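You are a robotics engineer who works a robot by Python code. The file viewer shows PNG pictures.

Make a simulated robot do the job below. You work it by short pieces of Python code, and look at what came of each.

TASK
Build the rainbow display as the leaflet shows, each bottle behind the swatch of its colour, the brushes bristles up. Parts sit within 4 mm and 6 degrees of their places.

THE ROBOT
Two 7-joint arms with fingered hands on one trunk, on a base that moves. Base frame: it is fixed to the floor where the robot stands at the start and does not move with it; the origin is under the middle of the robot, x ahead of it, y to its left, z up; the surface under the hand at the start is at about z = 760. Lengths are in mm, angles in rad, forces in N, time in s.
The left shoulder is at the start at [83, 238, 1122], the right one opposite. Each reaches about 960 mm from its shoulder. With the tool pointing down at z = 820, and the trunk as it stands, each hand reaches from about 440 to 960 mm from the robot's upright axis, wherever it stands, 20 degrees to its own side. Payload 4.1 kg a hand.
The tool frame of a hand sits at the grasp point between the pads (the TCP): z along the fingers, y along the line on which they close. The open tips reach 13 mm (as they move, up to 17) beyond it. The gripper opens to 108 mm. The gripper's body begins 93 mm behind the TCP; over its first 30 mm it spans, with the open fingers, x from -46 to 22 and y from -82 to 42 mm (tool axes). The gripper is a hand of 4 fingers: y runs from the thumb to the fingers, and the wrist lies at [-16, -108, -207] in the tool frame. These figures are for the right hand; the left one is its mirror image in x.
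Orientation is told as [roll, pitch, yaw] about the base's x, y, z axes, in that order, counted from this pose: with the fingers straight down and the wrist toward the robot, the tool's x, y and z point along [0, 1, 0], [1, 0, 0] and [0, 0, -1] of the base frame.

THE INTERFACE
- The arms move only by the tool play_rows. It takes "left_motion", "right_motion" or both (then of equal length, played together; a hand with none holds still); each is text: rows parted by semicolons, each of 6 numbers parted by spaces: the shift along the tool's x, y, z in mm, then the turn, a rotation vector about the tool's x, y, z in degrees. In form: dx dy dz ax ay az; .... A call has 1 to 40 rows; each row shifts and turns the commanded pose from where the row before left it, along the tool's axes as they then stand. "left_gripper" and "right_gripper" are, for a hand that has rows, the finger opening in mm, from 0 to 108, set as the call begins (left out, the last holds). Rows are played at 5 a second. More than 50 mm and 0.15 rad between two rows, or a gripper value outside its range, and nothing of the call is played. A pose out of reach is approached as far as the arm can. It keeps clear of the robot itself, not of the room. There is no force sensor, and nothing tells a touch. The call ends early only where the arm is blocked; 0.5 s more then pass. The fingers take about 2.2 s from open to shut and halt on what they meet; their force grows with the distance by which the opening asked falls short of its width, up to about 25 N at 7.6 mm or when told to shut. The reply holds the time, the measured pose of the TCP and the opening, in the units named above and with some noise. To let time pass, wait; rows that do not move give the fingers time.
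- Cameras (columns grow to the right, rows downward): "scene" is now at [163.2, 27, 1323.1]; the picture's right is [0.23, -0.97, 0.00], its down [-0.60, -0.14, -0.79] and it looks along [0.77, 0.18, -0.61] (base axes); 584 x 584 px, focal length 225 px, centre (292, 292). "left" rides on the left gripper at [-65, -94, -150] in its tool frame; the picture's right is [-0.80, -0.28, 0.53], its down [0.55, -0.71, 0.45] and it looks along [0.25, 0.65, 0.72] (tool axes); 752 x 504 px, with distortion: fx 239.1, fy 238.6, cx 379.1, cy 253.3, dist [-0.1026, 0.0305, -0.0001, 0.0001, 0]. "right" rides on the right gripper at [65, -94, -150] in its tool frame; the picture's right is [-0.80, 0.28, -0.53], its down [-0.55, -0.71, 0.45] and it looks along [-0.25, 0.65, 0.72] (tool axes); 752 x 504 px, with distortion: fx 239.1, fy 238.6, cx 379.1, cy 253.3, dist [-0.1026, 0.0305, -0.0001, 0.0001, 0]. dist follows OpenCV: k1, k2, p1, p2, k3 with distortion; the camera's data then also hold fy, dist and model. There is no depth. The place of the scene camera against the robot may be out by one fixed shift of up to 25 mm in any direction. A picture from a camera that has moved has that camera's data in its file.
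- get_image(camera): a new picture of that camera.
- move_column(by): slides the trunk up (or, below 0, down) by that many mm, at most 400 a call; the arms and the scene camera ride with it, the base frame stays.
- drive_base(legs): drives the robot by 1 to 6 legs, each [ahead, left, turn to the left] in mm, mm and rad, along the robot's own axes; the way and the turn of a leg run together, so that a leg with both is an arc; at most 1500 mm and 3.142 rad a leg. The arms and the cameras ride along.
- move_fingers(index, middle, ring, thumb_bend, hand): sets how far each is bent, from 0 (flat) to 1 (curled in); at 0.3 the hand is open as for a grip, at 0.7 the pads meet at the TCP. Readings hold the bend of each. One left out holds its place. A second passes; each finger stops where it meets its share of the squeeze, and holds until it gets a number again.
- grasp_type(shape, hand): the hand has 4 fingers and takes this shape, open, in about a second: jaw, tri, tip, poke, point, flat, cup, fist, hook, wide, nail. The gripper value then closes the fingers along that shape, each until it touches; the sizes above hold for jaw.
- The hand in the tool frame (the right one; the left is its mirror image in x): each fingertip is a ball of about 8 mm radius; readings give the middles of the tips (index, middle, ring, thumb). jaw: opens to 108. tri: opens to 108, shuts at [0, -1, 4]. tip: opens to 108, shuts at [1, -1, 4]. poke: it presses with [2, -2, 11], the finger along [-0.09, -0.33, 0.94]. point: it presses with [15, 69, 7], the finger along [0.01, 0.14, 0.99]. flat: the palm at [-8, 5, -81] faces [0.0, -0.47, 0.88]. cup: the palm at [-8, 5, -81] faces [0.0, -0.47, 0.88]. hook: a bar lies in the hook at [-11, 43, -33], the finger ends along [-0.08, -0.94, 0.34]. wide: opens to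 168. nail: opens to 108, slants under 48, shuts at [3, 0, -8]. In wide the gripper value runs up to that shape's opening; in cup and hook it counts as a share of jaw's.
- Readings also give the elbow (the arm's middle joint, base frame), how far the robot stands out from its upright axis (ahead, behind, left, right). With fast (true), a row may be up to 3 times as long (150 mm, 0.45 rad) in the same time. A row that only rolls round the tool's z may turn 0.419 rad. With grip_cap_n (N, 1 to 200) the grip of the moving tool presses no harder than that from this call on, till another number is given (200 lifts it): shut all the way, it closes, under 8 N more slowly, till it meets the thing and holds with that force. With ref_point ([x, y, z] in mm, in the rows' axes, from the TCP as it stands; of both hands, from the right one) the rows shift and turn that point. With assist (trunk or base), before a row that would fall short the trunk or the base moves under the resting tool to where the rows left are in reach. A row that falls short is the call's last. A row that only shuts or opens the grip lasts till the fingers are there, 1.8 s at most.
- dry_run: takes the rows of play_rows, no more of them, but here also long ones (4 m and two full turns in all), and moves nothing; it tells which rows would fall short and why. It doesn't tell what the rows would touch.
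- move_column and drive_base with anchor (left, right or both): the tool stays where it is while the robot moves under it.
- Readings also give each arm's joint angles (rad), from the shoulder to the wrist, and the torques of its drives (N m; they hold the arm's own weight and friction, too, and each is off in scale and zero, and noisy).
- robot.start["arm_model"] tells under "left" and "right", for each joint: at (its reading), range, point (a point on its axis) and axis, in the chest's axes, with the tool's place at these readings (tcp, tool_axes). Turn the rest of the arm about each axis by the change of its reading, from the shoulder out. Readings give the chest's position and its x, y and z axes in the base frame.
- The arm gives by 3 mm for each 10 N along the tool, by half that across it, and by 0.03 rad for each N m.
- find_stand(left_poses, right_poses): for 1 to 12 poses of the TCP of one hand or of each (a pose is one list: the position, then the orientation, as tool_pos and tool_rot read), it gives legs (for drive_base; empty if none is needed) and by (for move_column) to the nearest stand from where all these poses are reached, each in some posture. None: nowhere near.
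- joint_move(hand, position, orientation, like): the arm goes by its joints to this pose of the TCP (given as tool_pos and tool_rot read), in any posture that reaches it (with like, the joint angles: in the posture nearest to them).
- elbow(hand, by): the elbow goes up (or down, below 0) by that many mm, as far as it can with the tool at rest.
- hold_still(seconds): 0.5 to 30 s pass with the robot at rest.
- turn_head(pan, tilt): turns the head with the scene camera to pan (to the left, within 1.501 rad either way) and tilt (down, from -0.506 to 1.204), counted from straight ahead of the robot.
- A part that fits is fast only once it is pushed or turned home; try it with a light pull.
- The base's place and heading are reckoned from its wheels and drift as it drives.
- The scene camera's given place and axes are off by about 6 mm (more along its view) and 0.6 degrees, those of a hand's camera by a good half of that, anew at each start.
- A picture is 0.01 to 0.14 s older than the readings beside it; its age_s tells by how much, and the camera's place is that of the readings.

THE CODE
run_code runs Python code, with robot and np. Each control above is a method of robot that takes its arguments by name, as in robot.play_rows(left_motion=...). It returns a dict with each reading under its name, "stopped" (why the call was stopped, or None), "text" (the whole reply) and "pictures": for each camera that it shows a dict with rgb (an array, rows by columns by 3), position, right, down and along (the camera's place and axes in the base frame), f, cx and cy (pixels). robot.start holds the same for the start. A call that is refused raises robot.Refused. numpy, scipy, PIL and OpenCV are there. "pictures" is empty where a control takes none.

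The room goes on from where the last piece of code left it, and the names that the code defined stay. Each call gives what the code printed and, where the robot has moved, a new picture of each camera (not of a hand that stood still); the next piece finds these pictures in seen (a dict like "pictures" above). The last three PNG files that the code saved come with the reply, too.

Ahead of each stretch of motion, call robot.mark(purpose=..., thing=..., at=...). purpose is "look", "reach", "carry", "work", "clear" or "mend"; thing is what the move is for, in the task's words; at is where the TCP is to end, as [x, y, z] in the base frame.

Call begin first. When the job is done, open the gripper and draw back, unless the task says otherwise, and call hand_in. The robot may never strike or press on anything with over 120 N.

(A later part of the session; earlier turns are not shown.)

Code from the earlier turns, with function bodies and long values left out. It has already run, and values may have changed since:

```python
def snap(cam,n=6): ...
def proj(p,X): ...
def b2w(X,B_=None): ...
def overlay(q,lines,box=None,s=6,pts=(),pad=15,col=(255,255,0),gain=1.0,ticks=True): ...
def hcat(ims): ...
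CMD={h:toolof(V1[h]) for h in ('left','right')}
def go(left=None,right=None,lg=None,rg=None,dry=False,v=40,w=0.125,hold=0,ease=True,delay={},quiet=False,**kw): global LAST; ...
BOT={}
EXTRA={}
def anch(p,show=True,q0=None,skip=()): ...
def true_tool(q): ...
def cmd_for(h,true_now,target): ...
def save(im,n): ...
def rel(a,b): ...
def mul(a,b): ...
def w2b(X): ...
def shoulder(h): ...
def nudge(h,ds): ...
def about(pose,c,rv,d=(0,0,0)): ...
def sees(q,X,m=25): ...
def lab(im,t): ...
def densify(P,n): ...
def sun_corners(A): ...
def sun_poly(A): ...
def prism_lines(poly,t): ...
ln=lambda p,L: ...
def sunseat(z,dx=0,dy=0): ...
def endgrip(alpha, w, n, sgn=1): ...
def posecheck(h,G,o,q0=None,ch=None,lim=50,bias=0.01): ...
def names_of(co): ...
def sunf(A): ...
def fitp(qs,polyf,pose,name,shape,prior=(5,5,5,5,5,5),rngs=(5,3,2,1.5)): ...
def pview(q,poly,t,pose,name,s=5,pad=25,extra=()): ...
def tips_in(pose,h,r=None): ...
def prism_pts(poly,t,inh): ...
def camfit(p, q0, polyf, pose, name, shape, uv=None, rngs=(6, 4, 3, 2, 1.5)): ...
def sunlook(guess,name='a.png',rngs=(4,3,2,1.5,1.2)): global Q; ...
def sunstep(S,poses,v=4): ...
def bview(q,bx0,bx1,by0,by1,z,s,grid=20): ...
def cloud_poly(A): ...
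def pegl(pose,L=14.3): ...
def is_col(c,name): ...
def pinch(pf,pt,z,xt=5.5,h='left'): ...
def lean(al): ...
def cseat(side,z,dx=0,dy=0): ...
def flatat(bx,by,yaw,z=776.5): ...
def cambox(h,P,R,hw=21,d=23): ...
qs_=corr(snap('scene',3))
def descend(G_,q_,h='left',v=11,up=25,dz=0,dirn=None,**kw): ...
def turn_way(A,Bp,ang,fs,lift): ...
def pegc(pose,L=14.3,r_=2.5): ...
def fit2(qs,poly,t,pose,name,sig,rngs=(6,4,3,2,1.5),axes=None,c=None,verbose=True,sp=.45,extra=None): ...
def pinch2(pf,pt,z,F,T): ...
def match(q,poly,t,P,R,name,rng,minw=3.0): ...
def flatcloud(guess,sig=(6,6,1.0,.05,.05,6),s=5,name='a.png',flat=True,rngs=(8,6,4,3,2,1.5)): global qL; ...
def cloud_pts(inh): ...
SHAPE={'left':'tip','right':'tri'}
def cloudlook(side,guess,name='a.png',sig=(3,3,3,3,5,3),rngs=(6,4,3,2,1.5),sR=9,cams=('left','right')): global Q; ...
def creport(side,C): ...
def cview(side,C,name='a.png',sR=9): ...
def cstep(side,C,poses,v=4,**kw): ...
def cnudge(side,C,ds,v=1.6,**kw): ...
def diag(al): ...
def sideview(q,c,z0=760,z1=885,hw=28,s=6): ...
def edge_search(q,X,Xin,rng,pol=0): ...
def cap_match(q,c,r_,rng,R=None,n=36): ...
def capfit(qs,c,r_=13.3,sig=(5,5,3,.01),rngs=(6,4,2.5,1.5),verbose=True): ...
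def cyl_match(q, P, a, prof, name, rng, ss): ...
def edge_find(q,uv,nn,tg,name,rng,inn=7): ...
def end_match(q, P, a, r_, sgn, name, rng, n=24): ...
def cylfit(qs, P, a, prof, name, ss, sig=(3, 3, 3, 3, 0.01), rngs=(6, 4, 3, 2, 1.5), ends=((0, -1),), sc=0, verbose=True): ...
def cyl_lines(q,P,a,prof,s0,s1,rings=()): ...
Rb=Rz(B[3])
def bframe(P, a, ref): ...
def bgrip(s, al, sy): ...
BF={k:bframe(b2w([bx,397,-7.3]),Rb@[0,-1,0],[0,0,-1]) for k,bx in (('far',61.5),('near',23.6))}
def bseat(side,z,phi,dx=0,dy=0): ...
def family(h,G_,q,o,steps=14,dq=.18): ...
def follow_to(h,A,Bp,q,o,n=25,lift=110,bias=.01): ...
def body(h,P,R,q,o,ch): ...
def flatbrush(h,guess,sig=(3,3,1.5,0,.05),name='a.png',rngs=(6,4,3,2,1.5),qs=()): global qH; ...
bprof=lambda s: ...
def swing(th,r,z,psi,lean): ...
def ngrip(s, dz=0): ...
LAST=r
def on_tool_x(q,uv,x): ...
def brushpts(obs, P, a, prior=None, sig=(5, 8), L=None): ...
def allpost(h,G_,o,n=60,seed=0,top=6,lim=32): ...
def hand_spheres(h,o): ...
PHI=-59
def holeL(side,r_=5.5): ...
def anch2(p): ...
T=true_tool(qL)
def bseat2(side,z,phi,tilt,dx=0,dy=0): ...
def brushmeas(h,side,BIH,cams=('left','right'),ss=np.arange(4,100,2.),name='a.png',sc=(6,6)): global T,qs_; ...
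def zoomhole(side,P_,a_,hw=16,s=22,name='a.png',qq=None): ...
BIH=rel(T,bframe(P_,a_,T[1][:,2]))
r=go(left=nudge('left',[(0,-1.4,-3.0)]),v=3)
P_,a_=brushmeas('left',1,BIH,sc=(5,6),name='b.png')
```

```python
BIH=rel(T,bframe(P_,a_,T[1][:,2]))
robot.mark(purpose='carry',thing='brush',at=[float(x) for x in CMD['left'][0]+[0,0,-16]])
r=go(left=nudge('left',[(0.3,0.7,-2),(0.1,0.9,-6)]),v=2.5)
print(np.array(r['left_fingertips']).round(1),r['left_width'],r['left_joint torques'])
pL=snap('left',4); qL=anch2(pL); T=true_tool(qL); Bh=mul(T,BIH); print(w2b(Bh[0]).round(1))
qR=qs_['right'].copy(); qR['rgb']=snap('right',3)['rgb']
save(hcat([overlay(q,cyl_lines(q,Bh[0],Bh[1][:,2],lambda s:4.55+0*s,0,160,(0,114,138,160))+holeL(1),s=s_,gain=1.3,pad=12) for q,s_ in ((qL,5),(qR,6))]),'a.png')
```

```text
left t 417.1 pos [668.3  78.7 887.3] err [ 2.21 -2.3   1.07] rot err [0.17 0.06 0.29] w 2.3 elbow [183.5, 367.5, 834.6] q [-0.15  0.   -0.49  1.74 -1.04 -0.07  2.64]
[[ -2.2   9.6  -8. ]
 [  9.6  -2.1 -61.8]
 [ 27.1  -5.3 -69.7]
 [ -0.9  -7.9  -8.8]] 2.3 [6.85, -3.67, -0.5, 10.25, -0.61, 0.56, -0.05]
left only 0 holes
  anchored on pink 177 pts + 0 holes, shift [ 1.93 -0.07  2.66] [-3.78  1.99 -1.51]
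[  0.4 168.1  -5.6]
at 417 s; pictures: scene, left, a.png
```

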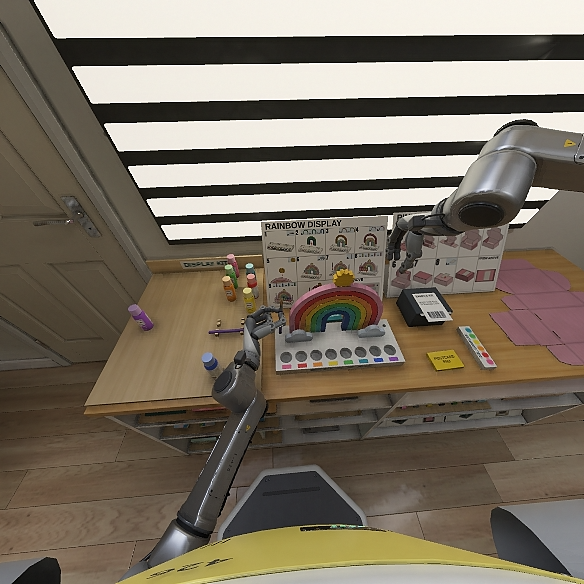

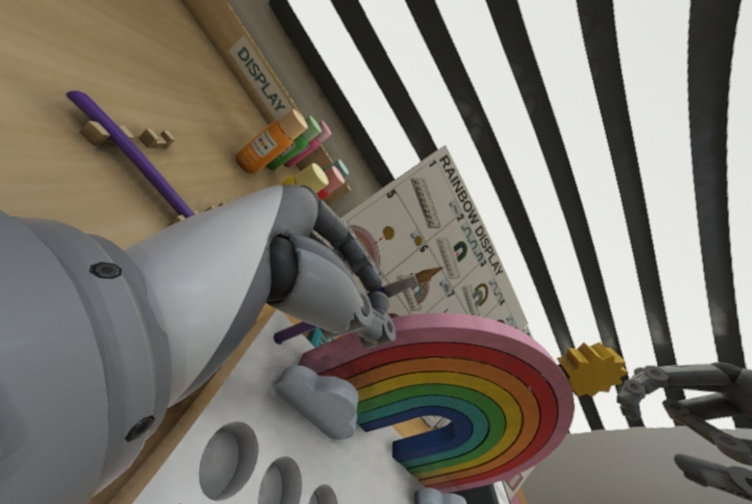

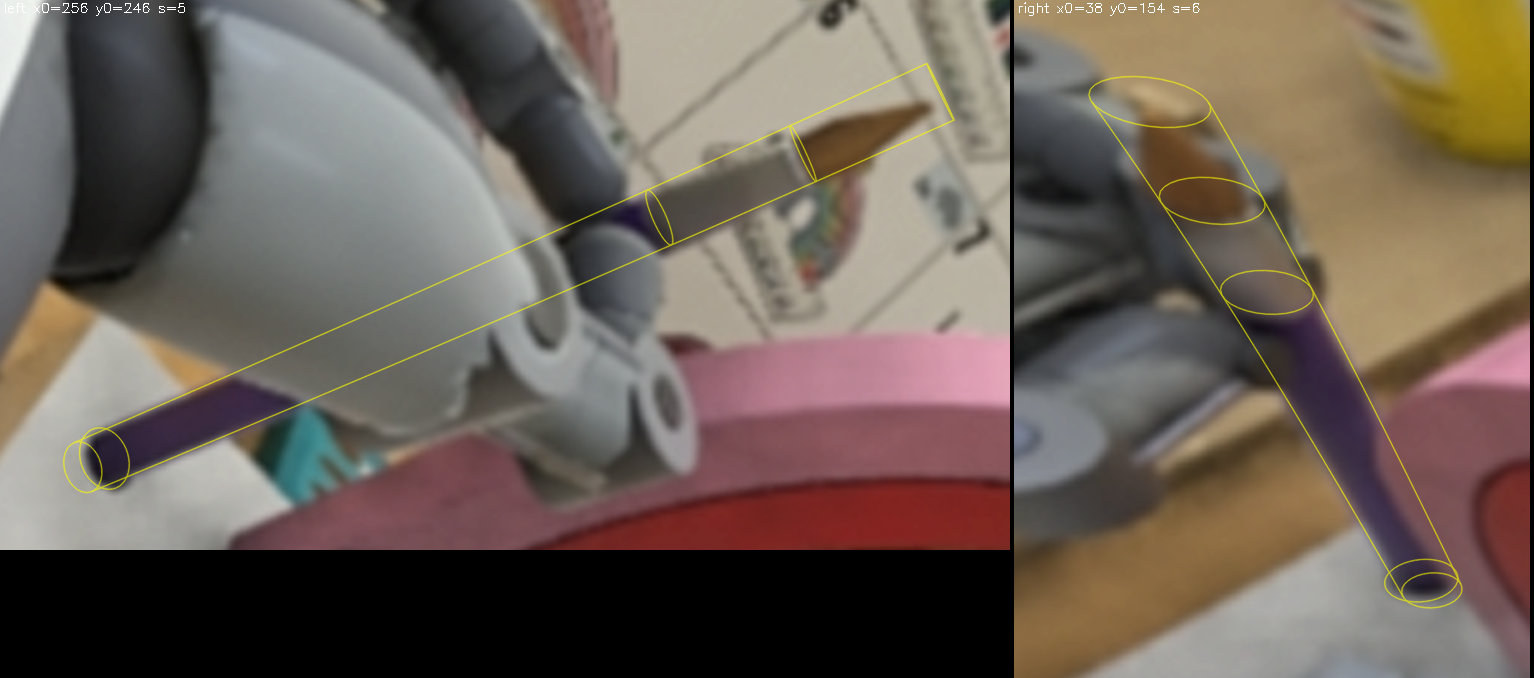

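```python
way=nudge('left',[(-1.6,2.2,-4),(-3.5,5.2,-10)])
posecheck('left',way[-1],8,lim=40)
r=go(left=way,v=3.5)
print(np.array(r['left_fingertips']).round(1),r['left_width'],r['left_joint torques'])
pL=snap('left',4); qL=anch2(pL); T=true_tool(qL); Bh=mul(T,BIH); print(w2b(Bh[0]).round(1))
qR['rgb']=snap('right',3)['rgb']
save(hcat([overlay(q,cyl_lines(q,Bh[0],Bh[1][:,2],lambda s:4.55+0*s,0,160,(0,114,138,160))+holeL(1),s=s_,gain=1.3,pad=12) for q,s_ in ((qL,5),(qR,6))]),'a.png')
```

```text
q [-0.18 -0.02 -0.45  1.71 -1.03  0.    2.61] ep 0.0 elbow [173. 359. 837.] {'blue': (30, 26), 'table': (15, 27), 'rainbow': (23, 15), 'cloudtopL': (39, 16)}
left t 418.8 pos [663.8  84.4 877.1] err [ 0.58 -2.17  0.87] rot err [0.17 0.06 0.29] w 1.8 elbow [170.5, 358.7, 835.5] q [-0.18 -0.03 -0.46  1.72 -1.05 -0.01  2.62]
[[ -3.4  10.3  -7.4]
 [  9.6  -2.1 -61.8]
 [ 27.1  -5.3 -69.7]
 [ -2.3  -9.4  -8.6]] 1.8 [6.11, -4.57, -0.69, 9.81, -0.54, 0.68, -0.1]
left only 0 holes
  anchored on pink 176 pts + 0 holes, shift [0.69 0.4  1.97] [-2.76  2.66 -1.48]
[ -3.8 172.  -15.1]
at 419 s; pictures: scene, left, a.png
```

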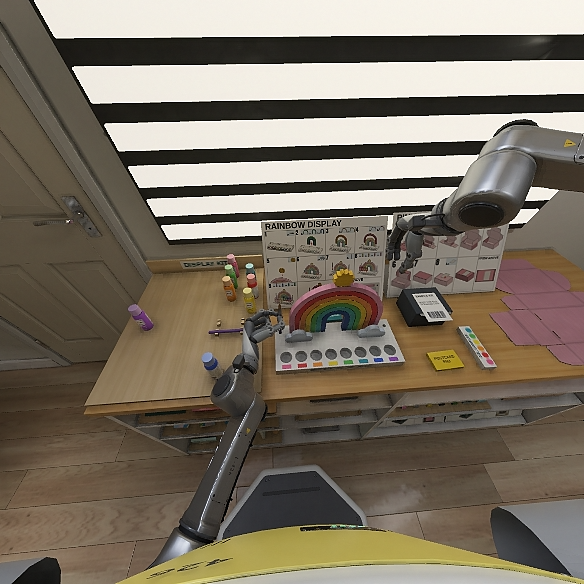

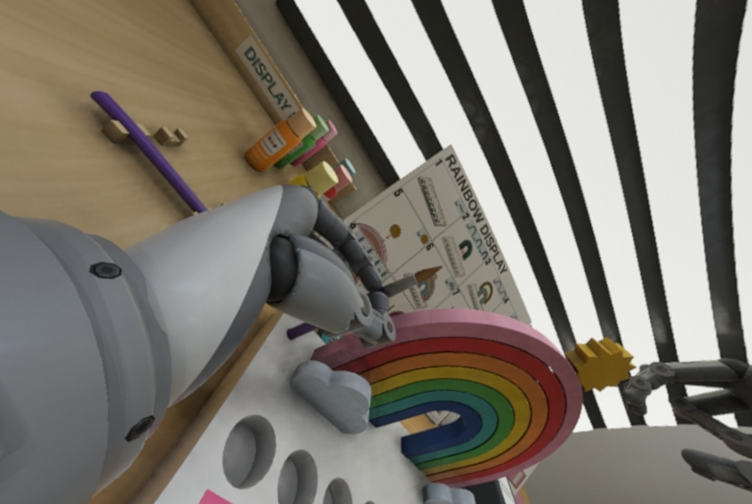

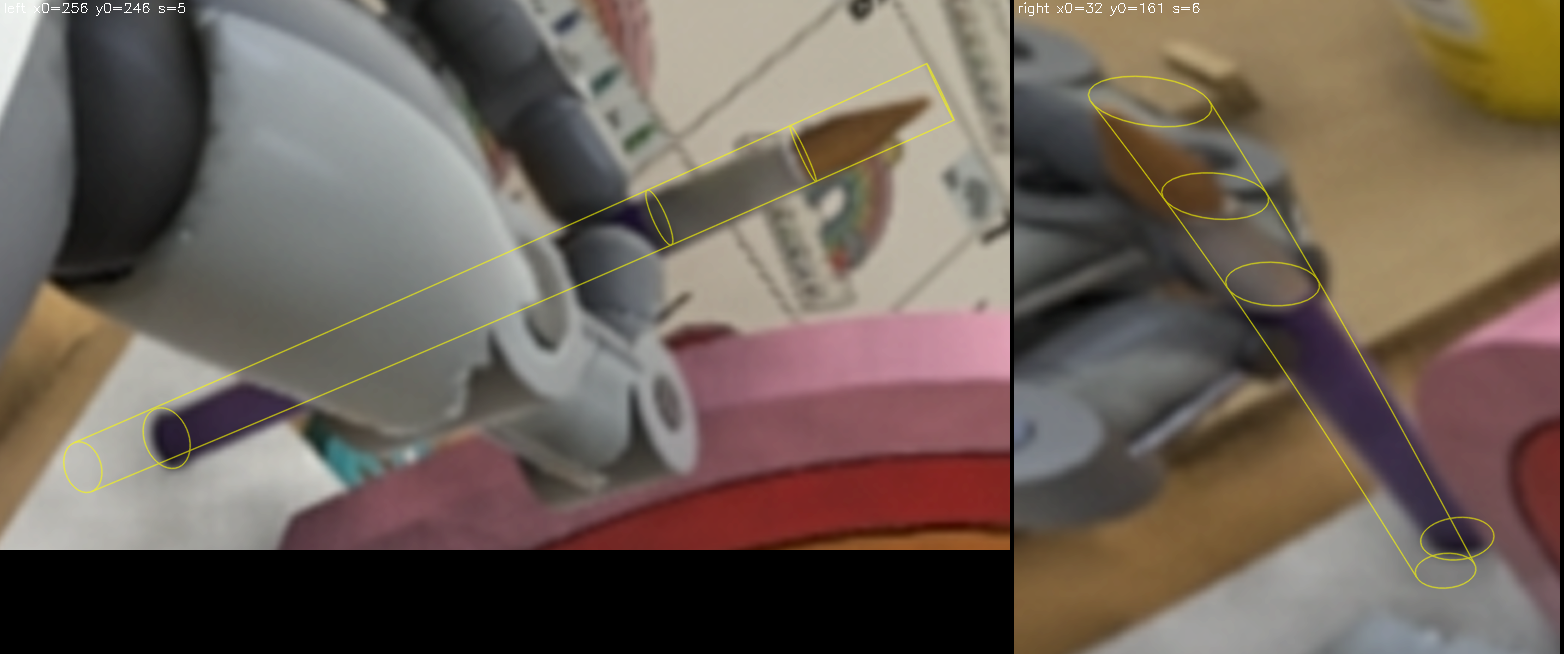

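```python
robot.mark(purpose='clear',thing='brush',at=[float(x) for x in CMD['left'][0]-40*CMD['left'][1][:,2]+[0,0,15]])
r=go(left=[],lg=24,hold=3)
print(np.array(r['left_fingertips']).round(1),r['left_width'],r['left_joint torques'])
pL=snap('left',4); qL=anch2(pL); T=true_tool(qL)
qR['rgb']=snap('right',3)['rgb']; qS=anch(snap('scene',4))
Bh=bseat(1,-16,PHI)
save(hcat([overlay(q,cyl_lines(q,Bh[0],Bh[1][:,2],lambda s:4.55+0*s,0,160,(0,114,138,160))+holeL(1),s=s_,gain=1.3,pad=18) for q,s_ in ((qL,4),(qR,5),(qS,7))]),'a.png')
```

```text
left t 420.8 pos [663.8  84.7 877.4] err [ 0.58 -1.87  1.17] rot err [0.17 0.06 0.29] w 23.0 elbow [172.6, 362.9, 836.5] q [-0.18 -0.03 -0.46  1.72 -1.05 -0.01  2.62]
[[ -1.2  20.   -7. ]
 [  8.6  -3.9 -50.8]
 [ 27.2  -7.2 -59.7]
 [ -0.3 -19.7  -8.2]] 23.0 [5.95, -4.93, -0.56, 9.12, -0.55, 0.68, -0.1]
left only 0 holes
  anchored on pink 162 pts + 0 holes, shift [0.47 0.25 2.59] [-2.51  0.9   0.3 ]
scene 13 holes rms 0.04 shift [-0.16  0.   -0.12] [-0.43 -0.32 -0.02]
at 421 s; pictures: scene, left, a.png
```

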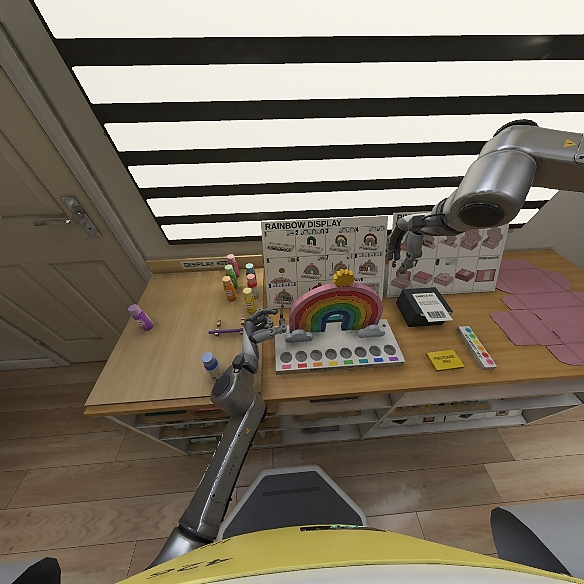

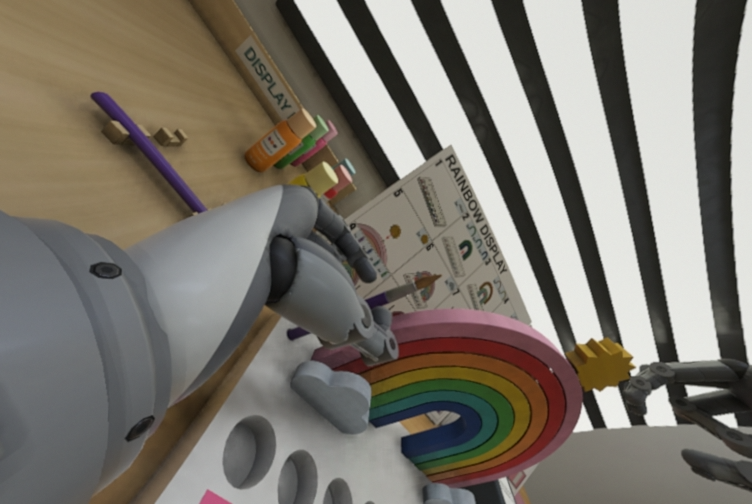

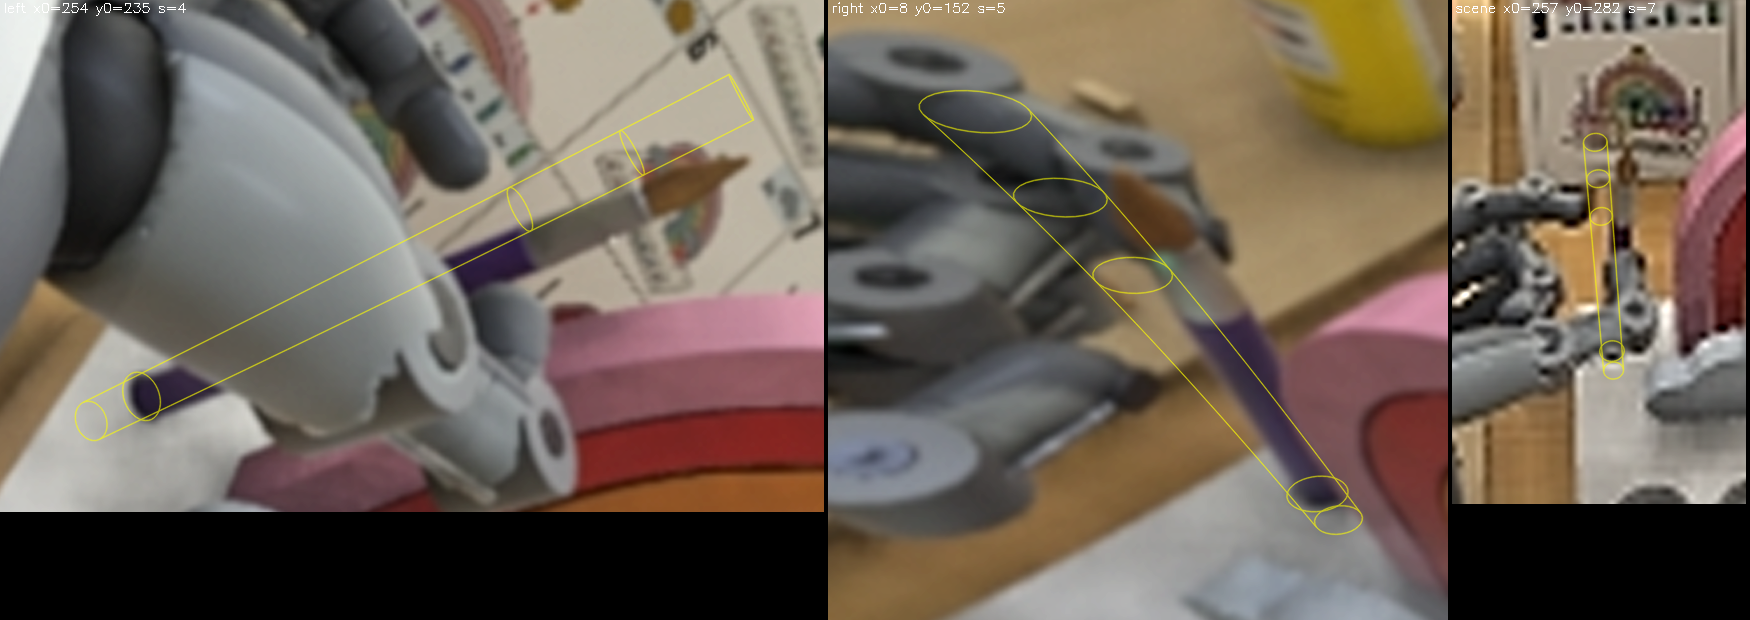

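```python
qR=anch2(snap('right',4))
P_,a_=brushpts([(qL,160,(441,274.8),.7),(qR,160,(65.8,186.4),1.),(qL,138.5,(254+645/4,235+197/4),1.)],Bh[0],Bh[1][:,2],prior=(b2w([0,168,-8]),.5),sig=(15,15))
print(w2b(P_).round(1),(Rb.T@a_).round(3),np.degrees(np.arccos(a_[2])))
P2,a2=cylfit([qL,qR],P_,a_,lambda s:4.55+0*s,'brush',np.arange(22,112,2.),sig=(2.,.3,3,0,.2),rngs=(3,2,1.5),sc=60)
print(w2b(P2).round(1),(Rb.T@a2).round(3),np.degrees(np.arccos(a2[2])))
save(hcat([overlay(q,cyl_lines(q,P_,a_,lambda s:4.55+0*s,0,160,(0,114,138,160))+holeL(1),s=s_,gain=1.3,pad=18) for q,s_ in ((qL,4),(qR,6),(qS,7))]),'a.png')
```

```text
right 14 holes rms 0.05 shift [ 0.43  0.2  -0.45] [0.32 1.4  0.33]
  anchored on pink 179 pts + 14 holes, shift [ 1.51 -4.12 -1.32] [-1.91 -6.36  8.01]
  res [[0.3, -0.4], [0.0, -0.1], [-0.6, 1.0]] sd [0.4 0.3 0.4] [0.3 0.3]
[ -0.2 169.1 -19.7] [ 0.02 -0.09  1.  ] 5.258534392987243
  brush n [26, 37] med 0.25 d [0.3 0.4 0. ] [ 0.2 -1.6] dr -0.27 sd [0.12 0.09 0.3 ] [0.14 0.17]
[ -2.2 169.2 -19.6] [ 0.04 -0.1   0.99] 6.122972099027173
at 421 s; pictures: a.png
```

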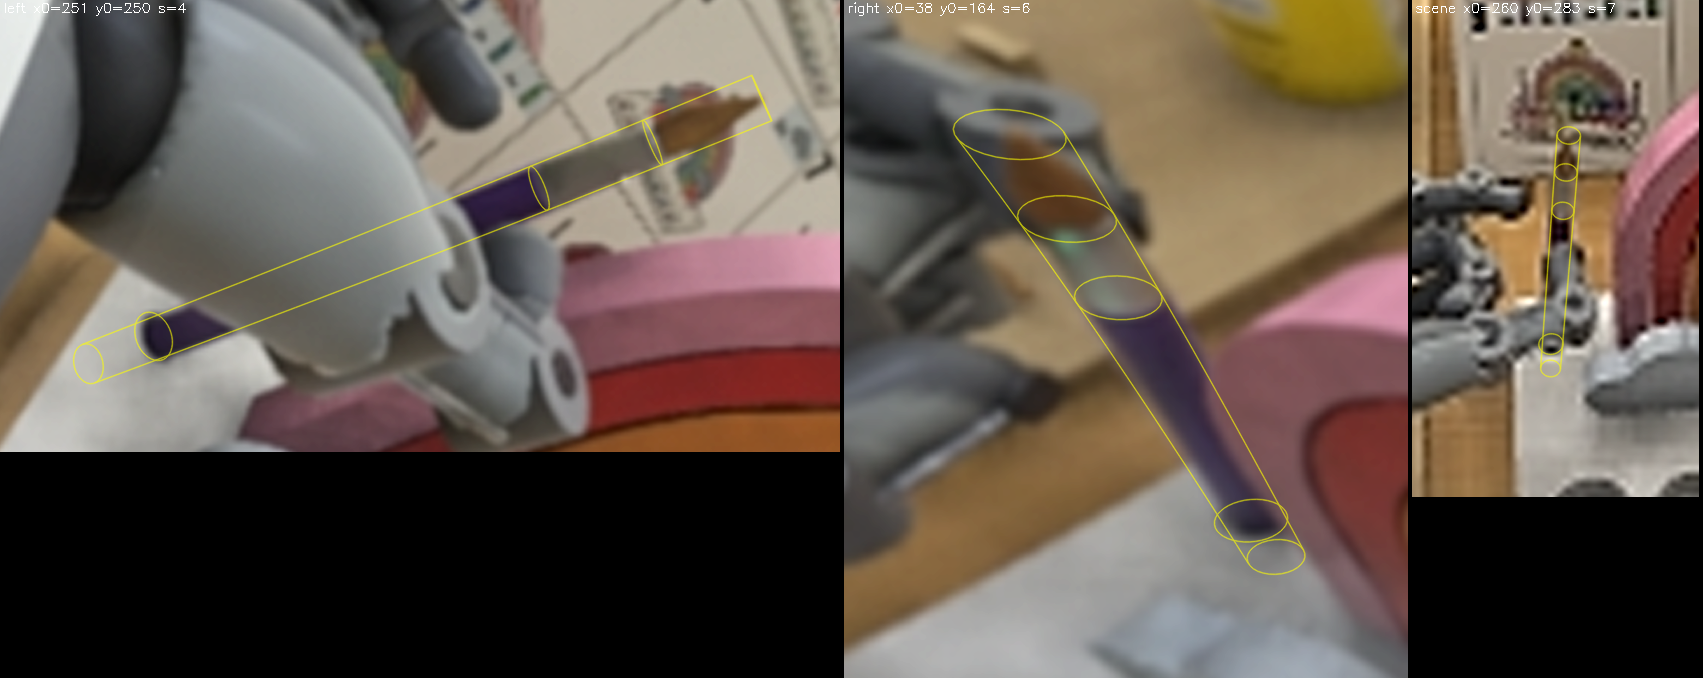

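```python
am=(a_+a2)/2; am/=np.linalg.norm(am); Pm=(P_+P2)/2
print('T',w2b(T[0]).round(1),(Rb.T@T[1]).round(2))
for s in (107,117,127): print(s,((Pm+s*am-T[0])@T[1]).round(1),w2b(Pm+s*am).round(1))
for s in (107,124):
    X=Pm+s*am; tgt=(X-T[1]@np.array([-2,1,-8.5]),T[1]); print(s,w2b(tgt[0]).round(1)); posecheck('left',cmd_for('left',T,tgt),24,lim=40)
```

```text
T [ -0.1 161.7  89.9] [[-0.04  0.86  0.51]
 [-0.08  0.51 -0.86]
 [-1.   -0.08  0.05]]
107 [3.2 0.9 3.2] [  2.2 159.2  86.8]
117 [-6.7 -0.1  4.6] [  2.5 158.3  96.8]
127 [-16.5  -1.1   6.1] [  2.8 157.3 106.7]
107 [  5.6 151.2  85.3]
  q [-0.17 -0.07 -0.44  1.67 -1.04  0.02  2.58] ep 0.0 elbow [175. 342. 838.] {'blue': (31, 26), 'table': (9, 27), 'rainbow': (10, 15), 'cloudL': (38, 11), 'cloudtopL': (29, 16)}
124 [  6.1 149.6 102.3]
  q [-0.14 -0.01 -0.5   1.72 -1.02 -0.07  2.62] ep 0.0 elbow [187. 363. 836.] {'blue': (35, 26), 'table': (25, 27), 'rainbow': (11, 15)}
at 421 s; pictures: none, as the robot has not moved
```

```python
X=Pm+122*am; tgt=(X-T[1]@np.array([-2,1,-7.5]),T[1])
robot.mark(purpose='mend',thing='brush',at=[float(x) for x in tgt[0]])
r=go(left=[cmd_for('left',T,tgt)],v=8)
pL=snap('left',4); qL=anch2(pL); T=true_tool(qL); qR['rgb']=snap('right',3)['rgb']
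print(((X-T[0])@T[1]).round(1), np.array(r['left_fingertips']).round(1))
save(hcat([overlay(q,cyl_lines(q,Pm,am,lambda s:4.55+0*s,0,160,(0,114,138,160))+holeL(1),s=s_,gain=1.3,pad=22) for q,s_ in ((qL,4),(qR,6))]),'a.png')
```

```text
left t 422.0 pos [669.5  71.9 887.7] err [ 1.97 -3.04  1.15] rot err [0.17 0.06 0.29] w 23.0 elbow [182.3, 362.0, 836.9] q [-0.15 -0.01 -0.5   1.73 -1.04 -0.07  2.62]
left only 0 holes
  anchored on pink 163 pts + 0 holes, shift [ 1.83 -0.67  0.82] [-1.75  0.75  2.29]
[-1.8  0.7 -7.7] [[ -1.2  20.   -7. ]
 [  8.6  -3.9 -50.8]
 [ 27.2  -7.2 -59.7]
 [ -0.3 -19.7  -8.2]]
at 422 s; pictures: scene, left, a.png
```

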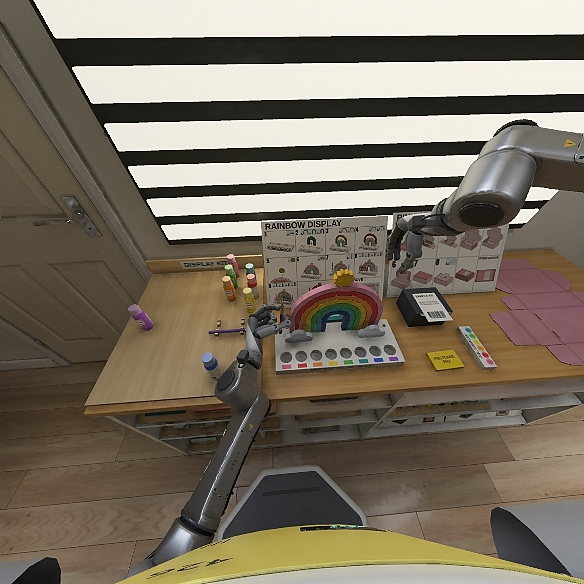

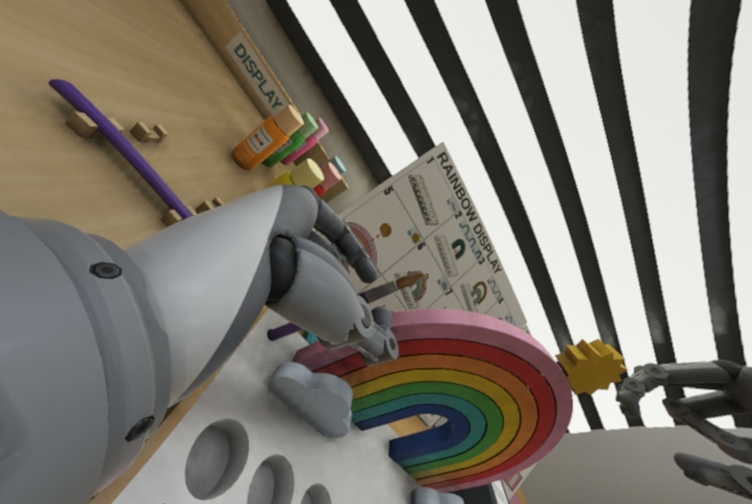

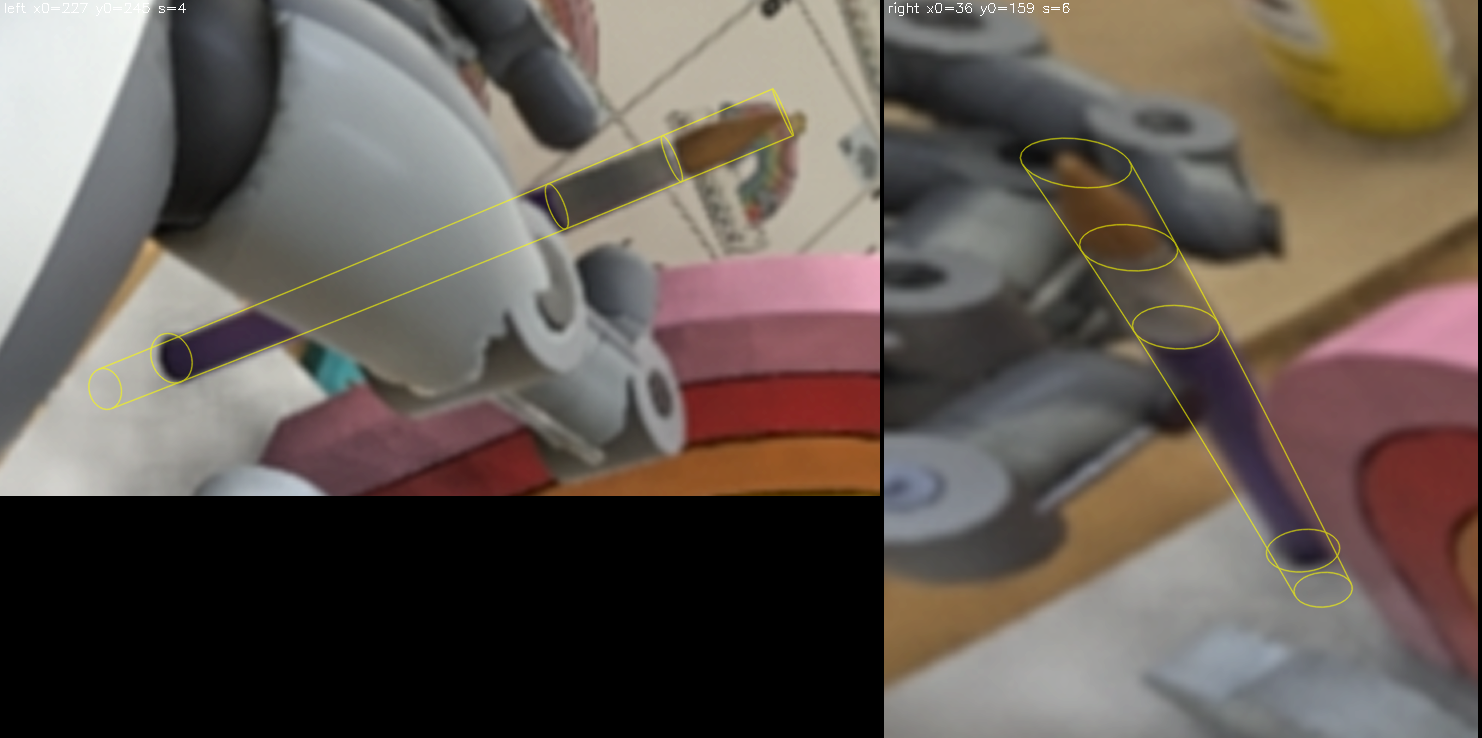

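```python
r=go(left=[],lg=0,hold=3,grip_cap_n=3); print(np.array(r['left_fingertips']).round(1))
r=go(left=nudge('left',[(-3.4,11.2,-0.6)]),v=4); print(np.array(r['left_fingertips']).round(1),r['left_joint torques'])
def standfit(side,qq,guess=None,ss=np.arange(22,112,2.),name='a.png',sc=(4,6,7),extra=()):
    P0,a0_=guess if guess is not None else (b2w([0,side*168,-19.5]),np.array([0,0,1.]))
    P2,a2=cylfit(qq,P0,a0_,lambda s:4.55+0*s,'brush',ss,sig=(.6,.3,4,0,.2),rngs=(5,3,2,1.5),sc=10)
    print('butt',w2b(P2).round(1),'axis',(Rb.T@a2).round(3).tolist(),'tilt %.1f'%np.degrees(np.arccos(a2[2])))
    save(hcat([overlay(q,cyl_lines(q,P2,a2,lambda s:4.55+0*s,0,160,(0,114,138,160))+holeL(side),s=s_,gain=1.3,pad=20) for q,s_ in zip(list(qq)+list(extra),sc)]),name); return P2,a2
pL=snap('left',4); qL=anch2(pL); T=true_tool(qL); qR['rgb']=snap('right',3)['rgb']; qS=anch(snap('scene',4))
P_,a_=standfit(1,[qL,qR],extra=[qS])
```

```text
left t 423.6 pos [669.4  72.  887.6] err [ 1.87 -2.94  1.05] rot err [0.17 0.06 0.29] w 5.6 elbow [182.3, 362.0, 836.9] q [-0.15 -0.01 -0.5   1.73 -1.04 -0.07  2.62]
[[ -2.3  12.2  -6.8]
 [  8.8  -4.4 -58. ]
 [ 27.5  -6.  -64.9]
 [ -2.1 -10.5  -9.7]]
left t 425.2 pos [666.3  85.6 886.5] err [ 0.85 -0.86  0.55] rot err [0.25 0.03 0.23] w 5.6 elbow [182.9, 374.1, 836.4] q [-0.16  0.02 -0.5   1.75 -1.02 -0.07  2.63]
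[[ -2.3  12.2  -6.8]
 [  8.8  -4.4 -58. ]
 [ 27.5  -6.  -64.9]
 [ -2.1 -10.5  -9.7]] [6.39, -3.74, -0.26, 8.99, -0.57, 0.66, -0.1]
left only 0 holes
  anchored on pink 174 pts + 0 holes, shift [ 1.22 -0.89  1.6 ] [-2.76  1.14 -1.32]
scene 14 holes rms 0.04 shift [-0.12  0.06 -0.3 ] [-0.31 -0.18 -0.24]
  brush n [23, 80] med 0.11 d [0.8 0.4 0. ] [0.8 0.2] dr -0.16 sd [0.12 0.26 0.3 ] [0.57 0.12]
butt [ -0.9 167.8 -19.5] axis [0.002, 0.015, 1.0] tilt 0.9
at 425 s; pictures: scene, left, a.png
```

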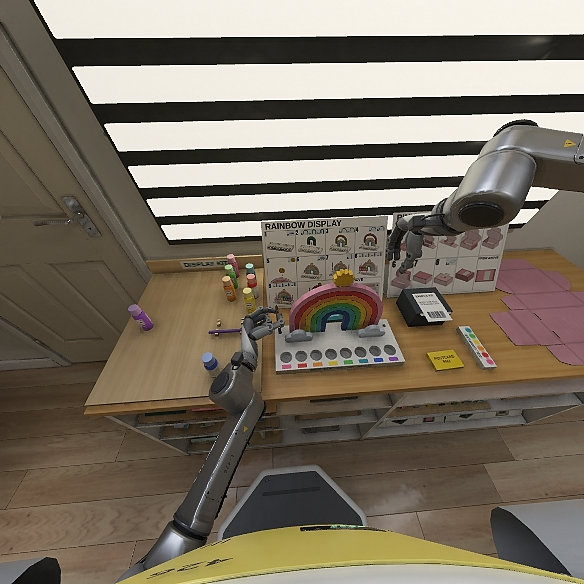

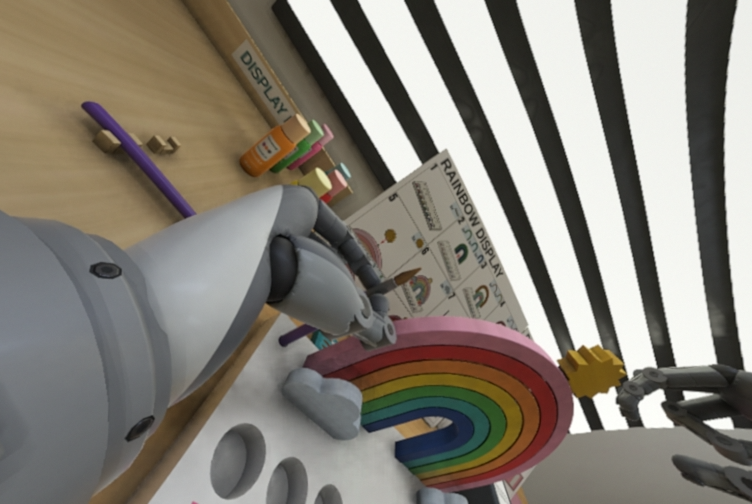

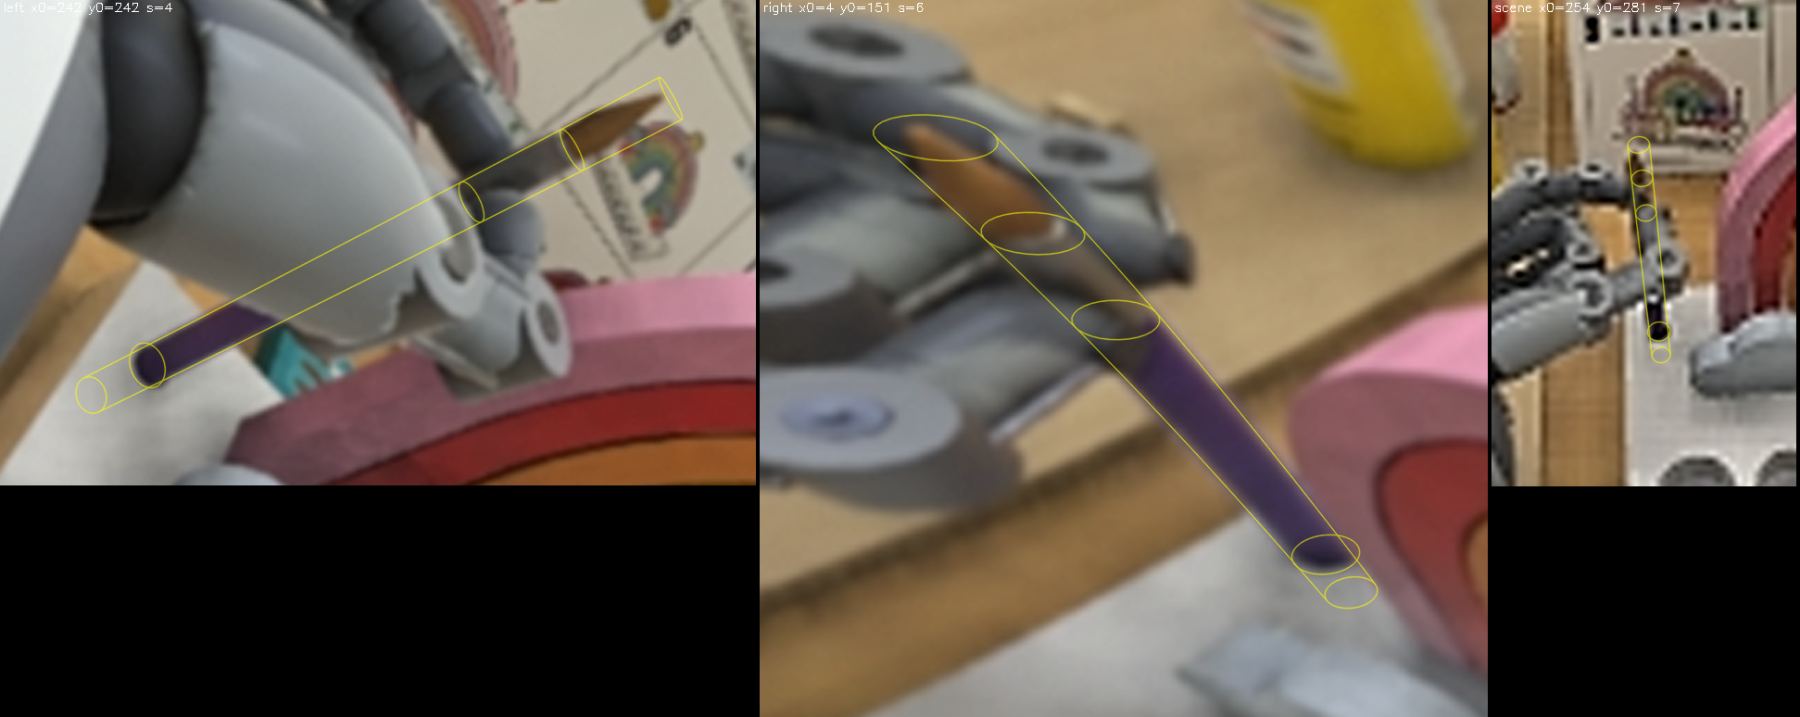

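```python
r=go(left=nudge('left',[(0.2,-1.8,-0.4)]),v=2,quiet=True)
robot.mark(purpose='clear',thing='brush',at=[float(x) for x in CMD['left'][0]-40*CMD['left'][1][:,2]+[0,0,15]])
r=go(left=[],lg=22,hold=5); print(np.array(r['left_fingertips']).round(1))
pL=snap('left',4); qL=anch2(pL); T=true_tool(qL); qR['rgb']=snap('right',3)['rgb']; qS=anch(snap('scene',4))
P_,a_=standfit(1,[qL,qR],extra=[qS])
```

```text
left t 428.4 pos [666.6  83.6 885.2] err [ 1.16 -1.05 -0.35] rot err [0.19 0.   0.24] w 20.7 elbow [179.5, 370.1, 834.3] q [-0.16  0.01 -0.49  1.74 -1.02 -0.06  2.62]
[[ -1.7  19.5  -7.3]
 [ 10.3  -4.8 -50.7]
 [ 26.9  -7.9 -60.4]
 [  0.1 -18.5  -9.6]]
left only 0 holes
  anchored on pink 165 pts + 0 holes, shift [ 1.32 -0.9   1.87] [-4.41  1.54 -0.43]
scene 13 holes rms 0.04 shift [-0.12  0.05 -0.09] [-0.38 -0.35  0.04]
  brush n [25, 88] med 0.15 d [0.7 0.8 0. ] [-0.1 -0.8] dr -0.14 sd [0.11 0.12 0.3 ] [0.16 0.11]
butt [ -1.1 167.6 -19.5] axis [0.013, -0.007, 1.0] tilt 0.8
at 428 s; pictures: scene, left, a.png
```

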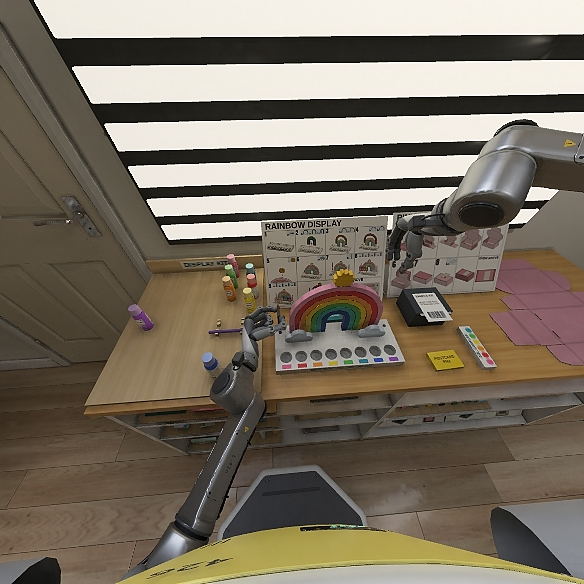

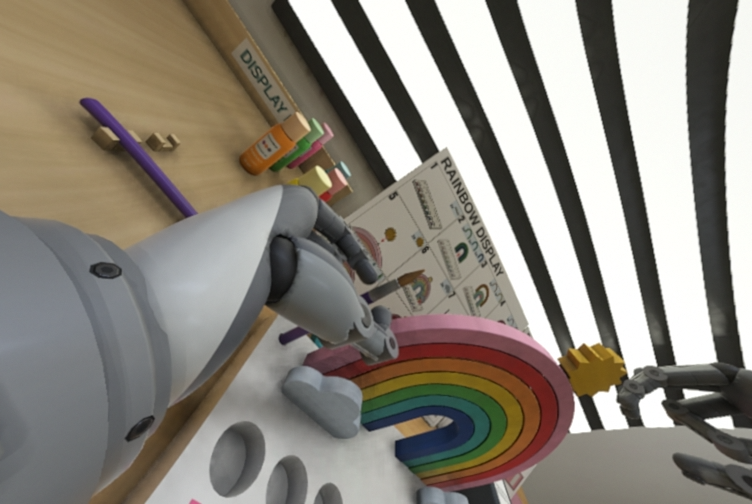

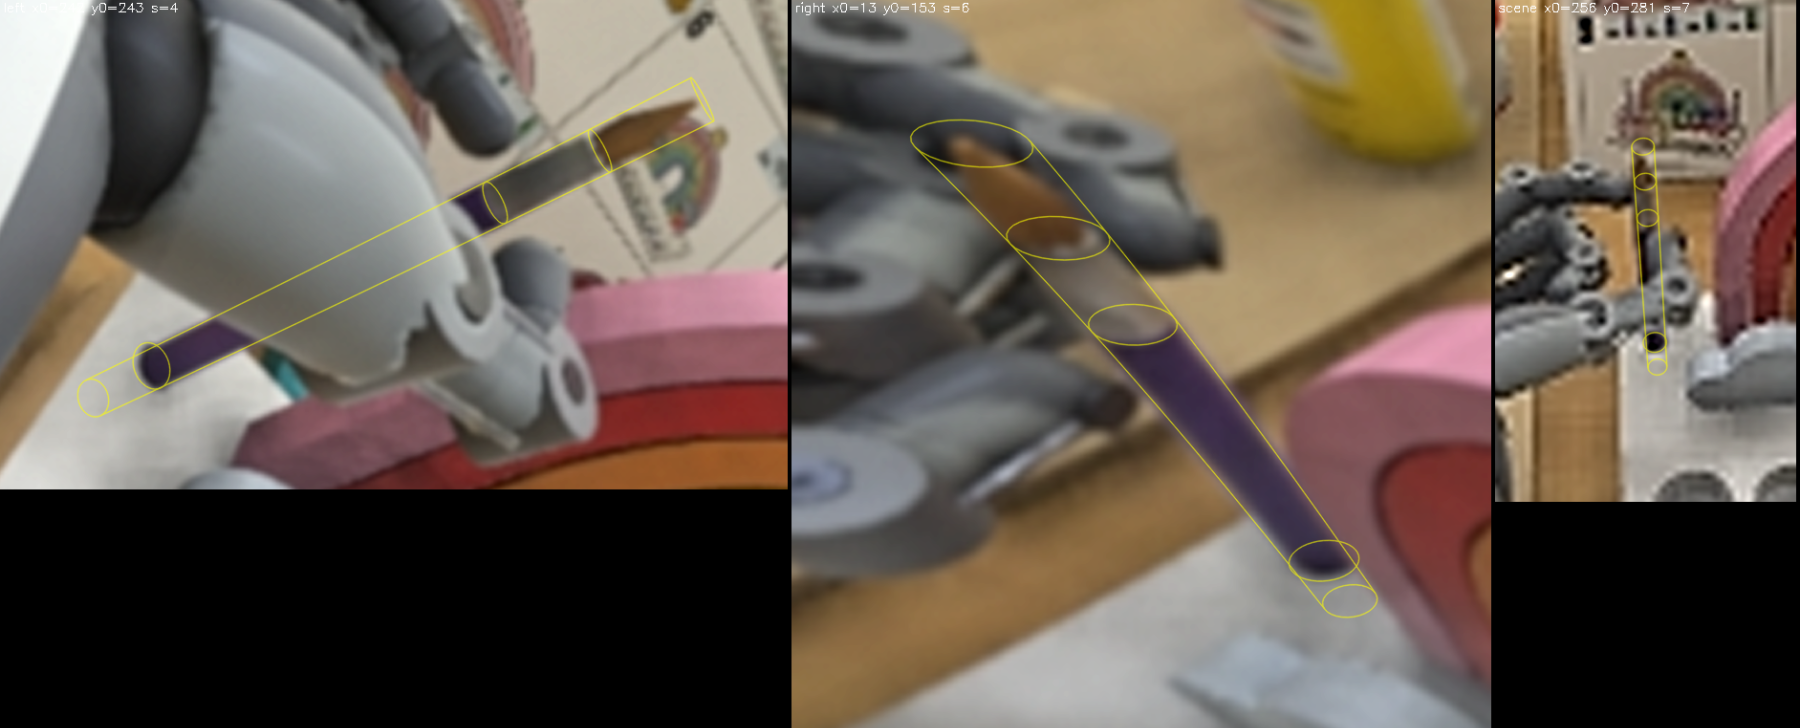

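```python
print({k:(type(v).__name__, getattr(v,'shape',None)) for k,v in EXTRA.items()}); print(BOT)
def segd(A,Bp,r_):
    A=np.array(A);Bp=np.array(Bp)
    def f(X):
        d=Bp-A; t=np.clip((X-A)@d/(d@d),0,1); return np.linalg.norm(X-A-t[:,None]*d,axis=1)-r_
    return f
print(EXTRA['brushN'], EXTRA['pad'])
```

```text
{'rail': ('tuple', None), 'sun': ('tuple', None), 'cloudR': ('tuple', None), 'cloudL': ('tuple', None), 'brushN': ('tuple', None), 'pad': ('tuple', None), 'palette': ('tuple', None), 'cloudtopL': ('tuple', None), 'cloudtopR': ('tuple', None)}
{'purple': array([786.55, 518.73, 872.  ]), 'blue': array([574.88, 285.94, 872.  ]), 'orange': array([860.93, 241.82, 872.  ]), 'green': array([922.52, 234.76, 872.  ]), 'pink': array([983.77, 227.57, 872.  ]), 'teal': array([913.98, 160.38, 872.  ]), 'red': array([856.62, 159.08, 872.  ]), 'yellow': array([790.84, 174.62, 872.  ])}
((18.5, 238, -20), (28.7, 397, -2)) ((-152, -358, -20), (-90, -266, -8))
at 428 s; pictures: none, as the robot has not moved
```

```python
EXTRA['brushL']=((-5.5,163,0),(4.5,173,141))
def ngrip2(s,al,h='right',zb=-7.):
    a=np.radians(al); z=np.array([np.cos(a),0,-np.sin(a)]); y=np.array([0,1.,0]); x=np.cross(y,z)
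    return np.array([0,0,s])-zb*z-(2 if h=='right' else -2)*x,np.array([x,y,z]).T
SH0=dict(SHAPE); SHAPE['right']='nail'
qr=np.array(LAST['right_joint angles']); print(qr.round(2),LAST['right_elbow'])
for al in (8,14,20):
    Gp=mul(BF['near'],ngrip2(122,al)); print('al',al,w2b(Gp[0]).round(1)); qp=follow_to('right',CMD['right'],Gp,qr,22,lift=60)
    for phi in (0,12,24):
        Gs=mul(bseat(-1,-19.5,phi),ngrip2(122,al)); print('   phi',phi,end=''); follow_to('right',Gp,Gs,qp,22,lift=200)
SHAPE.update(SH0)
```

```text
[ 1.28  1.5  -1.15  2.1  -1.93  1.14 -2.12] [305.3, -452.9, 1302.4]
al 8 [ 23.6 274.  -14.5]
  q [ 1.22  0.3  -1.46  1.49 -2.57  1.21 -1.44] margin 0.29 j6min 1.15 ep 0.0 elbow [ 538. -147. 1100.] {'yellow': (29, 2), 'table': (5, 0), 'sun': (2, 31), 'brushN': (5, 0), 'brushL': (30, 21)}
   phi 0  q [-0.06  1.23 -0.31  2.05 -2.84 -0.12 -2.98] margin 0.02 j6min 0.06 ep 50.8 elbow [ 134. -456. 1077.] {'rainbow': (-2, 1)}
   phi 12  q [ 0.06  1.3  -0.43  1.88 -2.84 -0.47 -2.98] margin 0.02 j6min 0.04 ep 45.1 elbow [ 161. -466. 1102.] {'rainbow': (6, 1)}
   phi 24  q [ 0.25  1.33 -0.63  1.69 -2.84 -0.8  -2.98] margin 0.02 j6min 0.03 ep 54.2 elbow [ 200. -470. 1121.] {'rainbow': (11, 0)}
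al 14 [ 23.6 274.8 -14.6]
  q [ 1.16  0.35 -1.42  1.53 -2.62  1.14 -1.41] margin 0.24 j6min 1.14 ep 0.0 elbow [ 529. -169. 1086.] {'yellow': (28, 2), 'table': (5, 0), 'rainbow': (24, 30), 'sun': (2, 31), 'brushN': (5, 0), 'brushL': (18, 21)}
   phi 0  q [ 0.03  1.32 -0.43  2.07 -2.84 -0.05 -2.98] margin 0.02 j6min 0.05 ep 45.7 elbow [ 155. -469. 1111.] {'rainbow': (-2, 1)}
   phi 12  q [ 0.16  1.39 -0.57  1.91 -2.84 -0.39 -2.98] margin 0.02 j6min 0.04 ep 38.1 elbow [ 179. -475. 1136.] {'rainbow': (6, 1)}
   phi 24  q [ 0.37  1.41 -0.79  1.74 -2.84 -0.71 -2.98] margin 0.02 j6min 0.00 ep 45.3 elbow [ 215. -476. 1154.] {'rainbow': (11, 0)}
al 20 [ 23.6 275.5 -14.6]
  q [ 1.1   0.39 -1.38  1.57 -2.67  1.06 -1.38] margin 0.20 j6min 1.06 ep 0.0 elbow [ 517. -190. 1070.] {'yellow': (28, 2), 'table': (5, 0), 'rainbow': (19, 30), 'sun': (6, 31), 'brushN': (5, 15), 'brushL': (6, 21)}
   phi 0  q [ 0.17  1.41 -0.58  2.08 -2.84 -0.01 -2.98] margin 0.02 j6min 0.01 ep 38.6 elbow [ 178. -477. 1146.] {'rainbow': (-2, 1)}
   phi 12  q [ 0.33  1.46 -0.76  1.93 -2.84 -0.34 -2.98] margin 0.02 j6min 0.02 ep 31.8 elbow [ 201. -480. 1171.] {'rainbow': (5, 1)}
   phi 24  q [ 0.55  1.47 -1.    1.77 -2.84 -0.65 -2.98] margin 0.02 j6min 0.05 ep 37.8 elbow [ 234. -477. 1188.] {'rainbow': (11, 0)}
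at 428 s; pictures: none, as the robot has not moved
```

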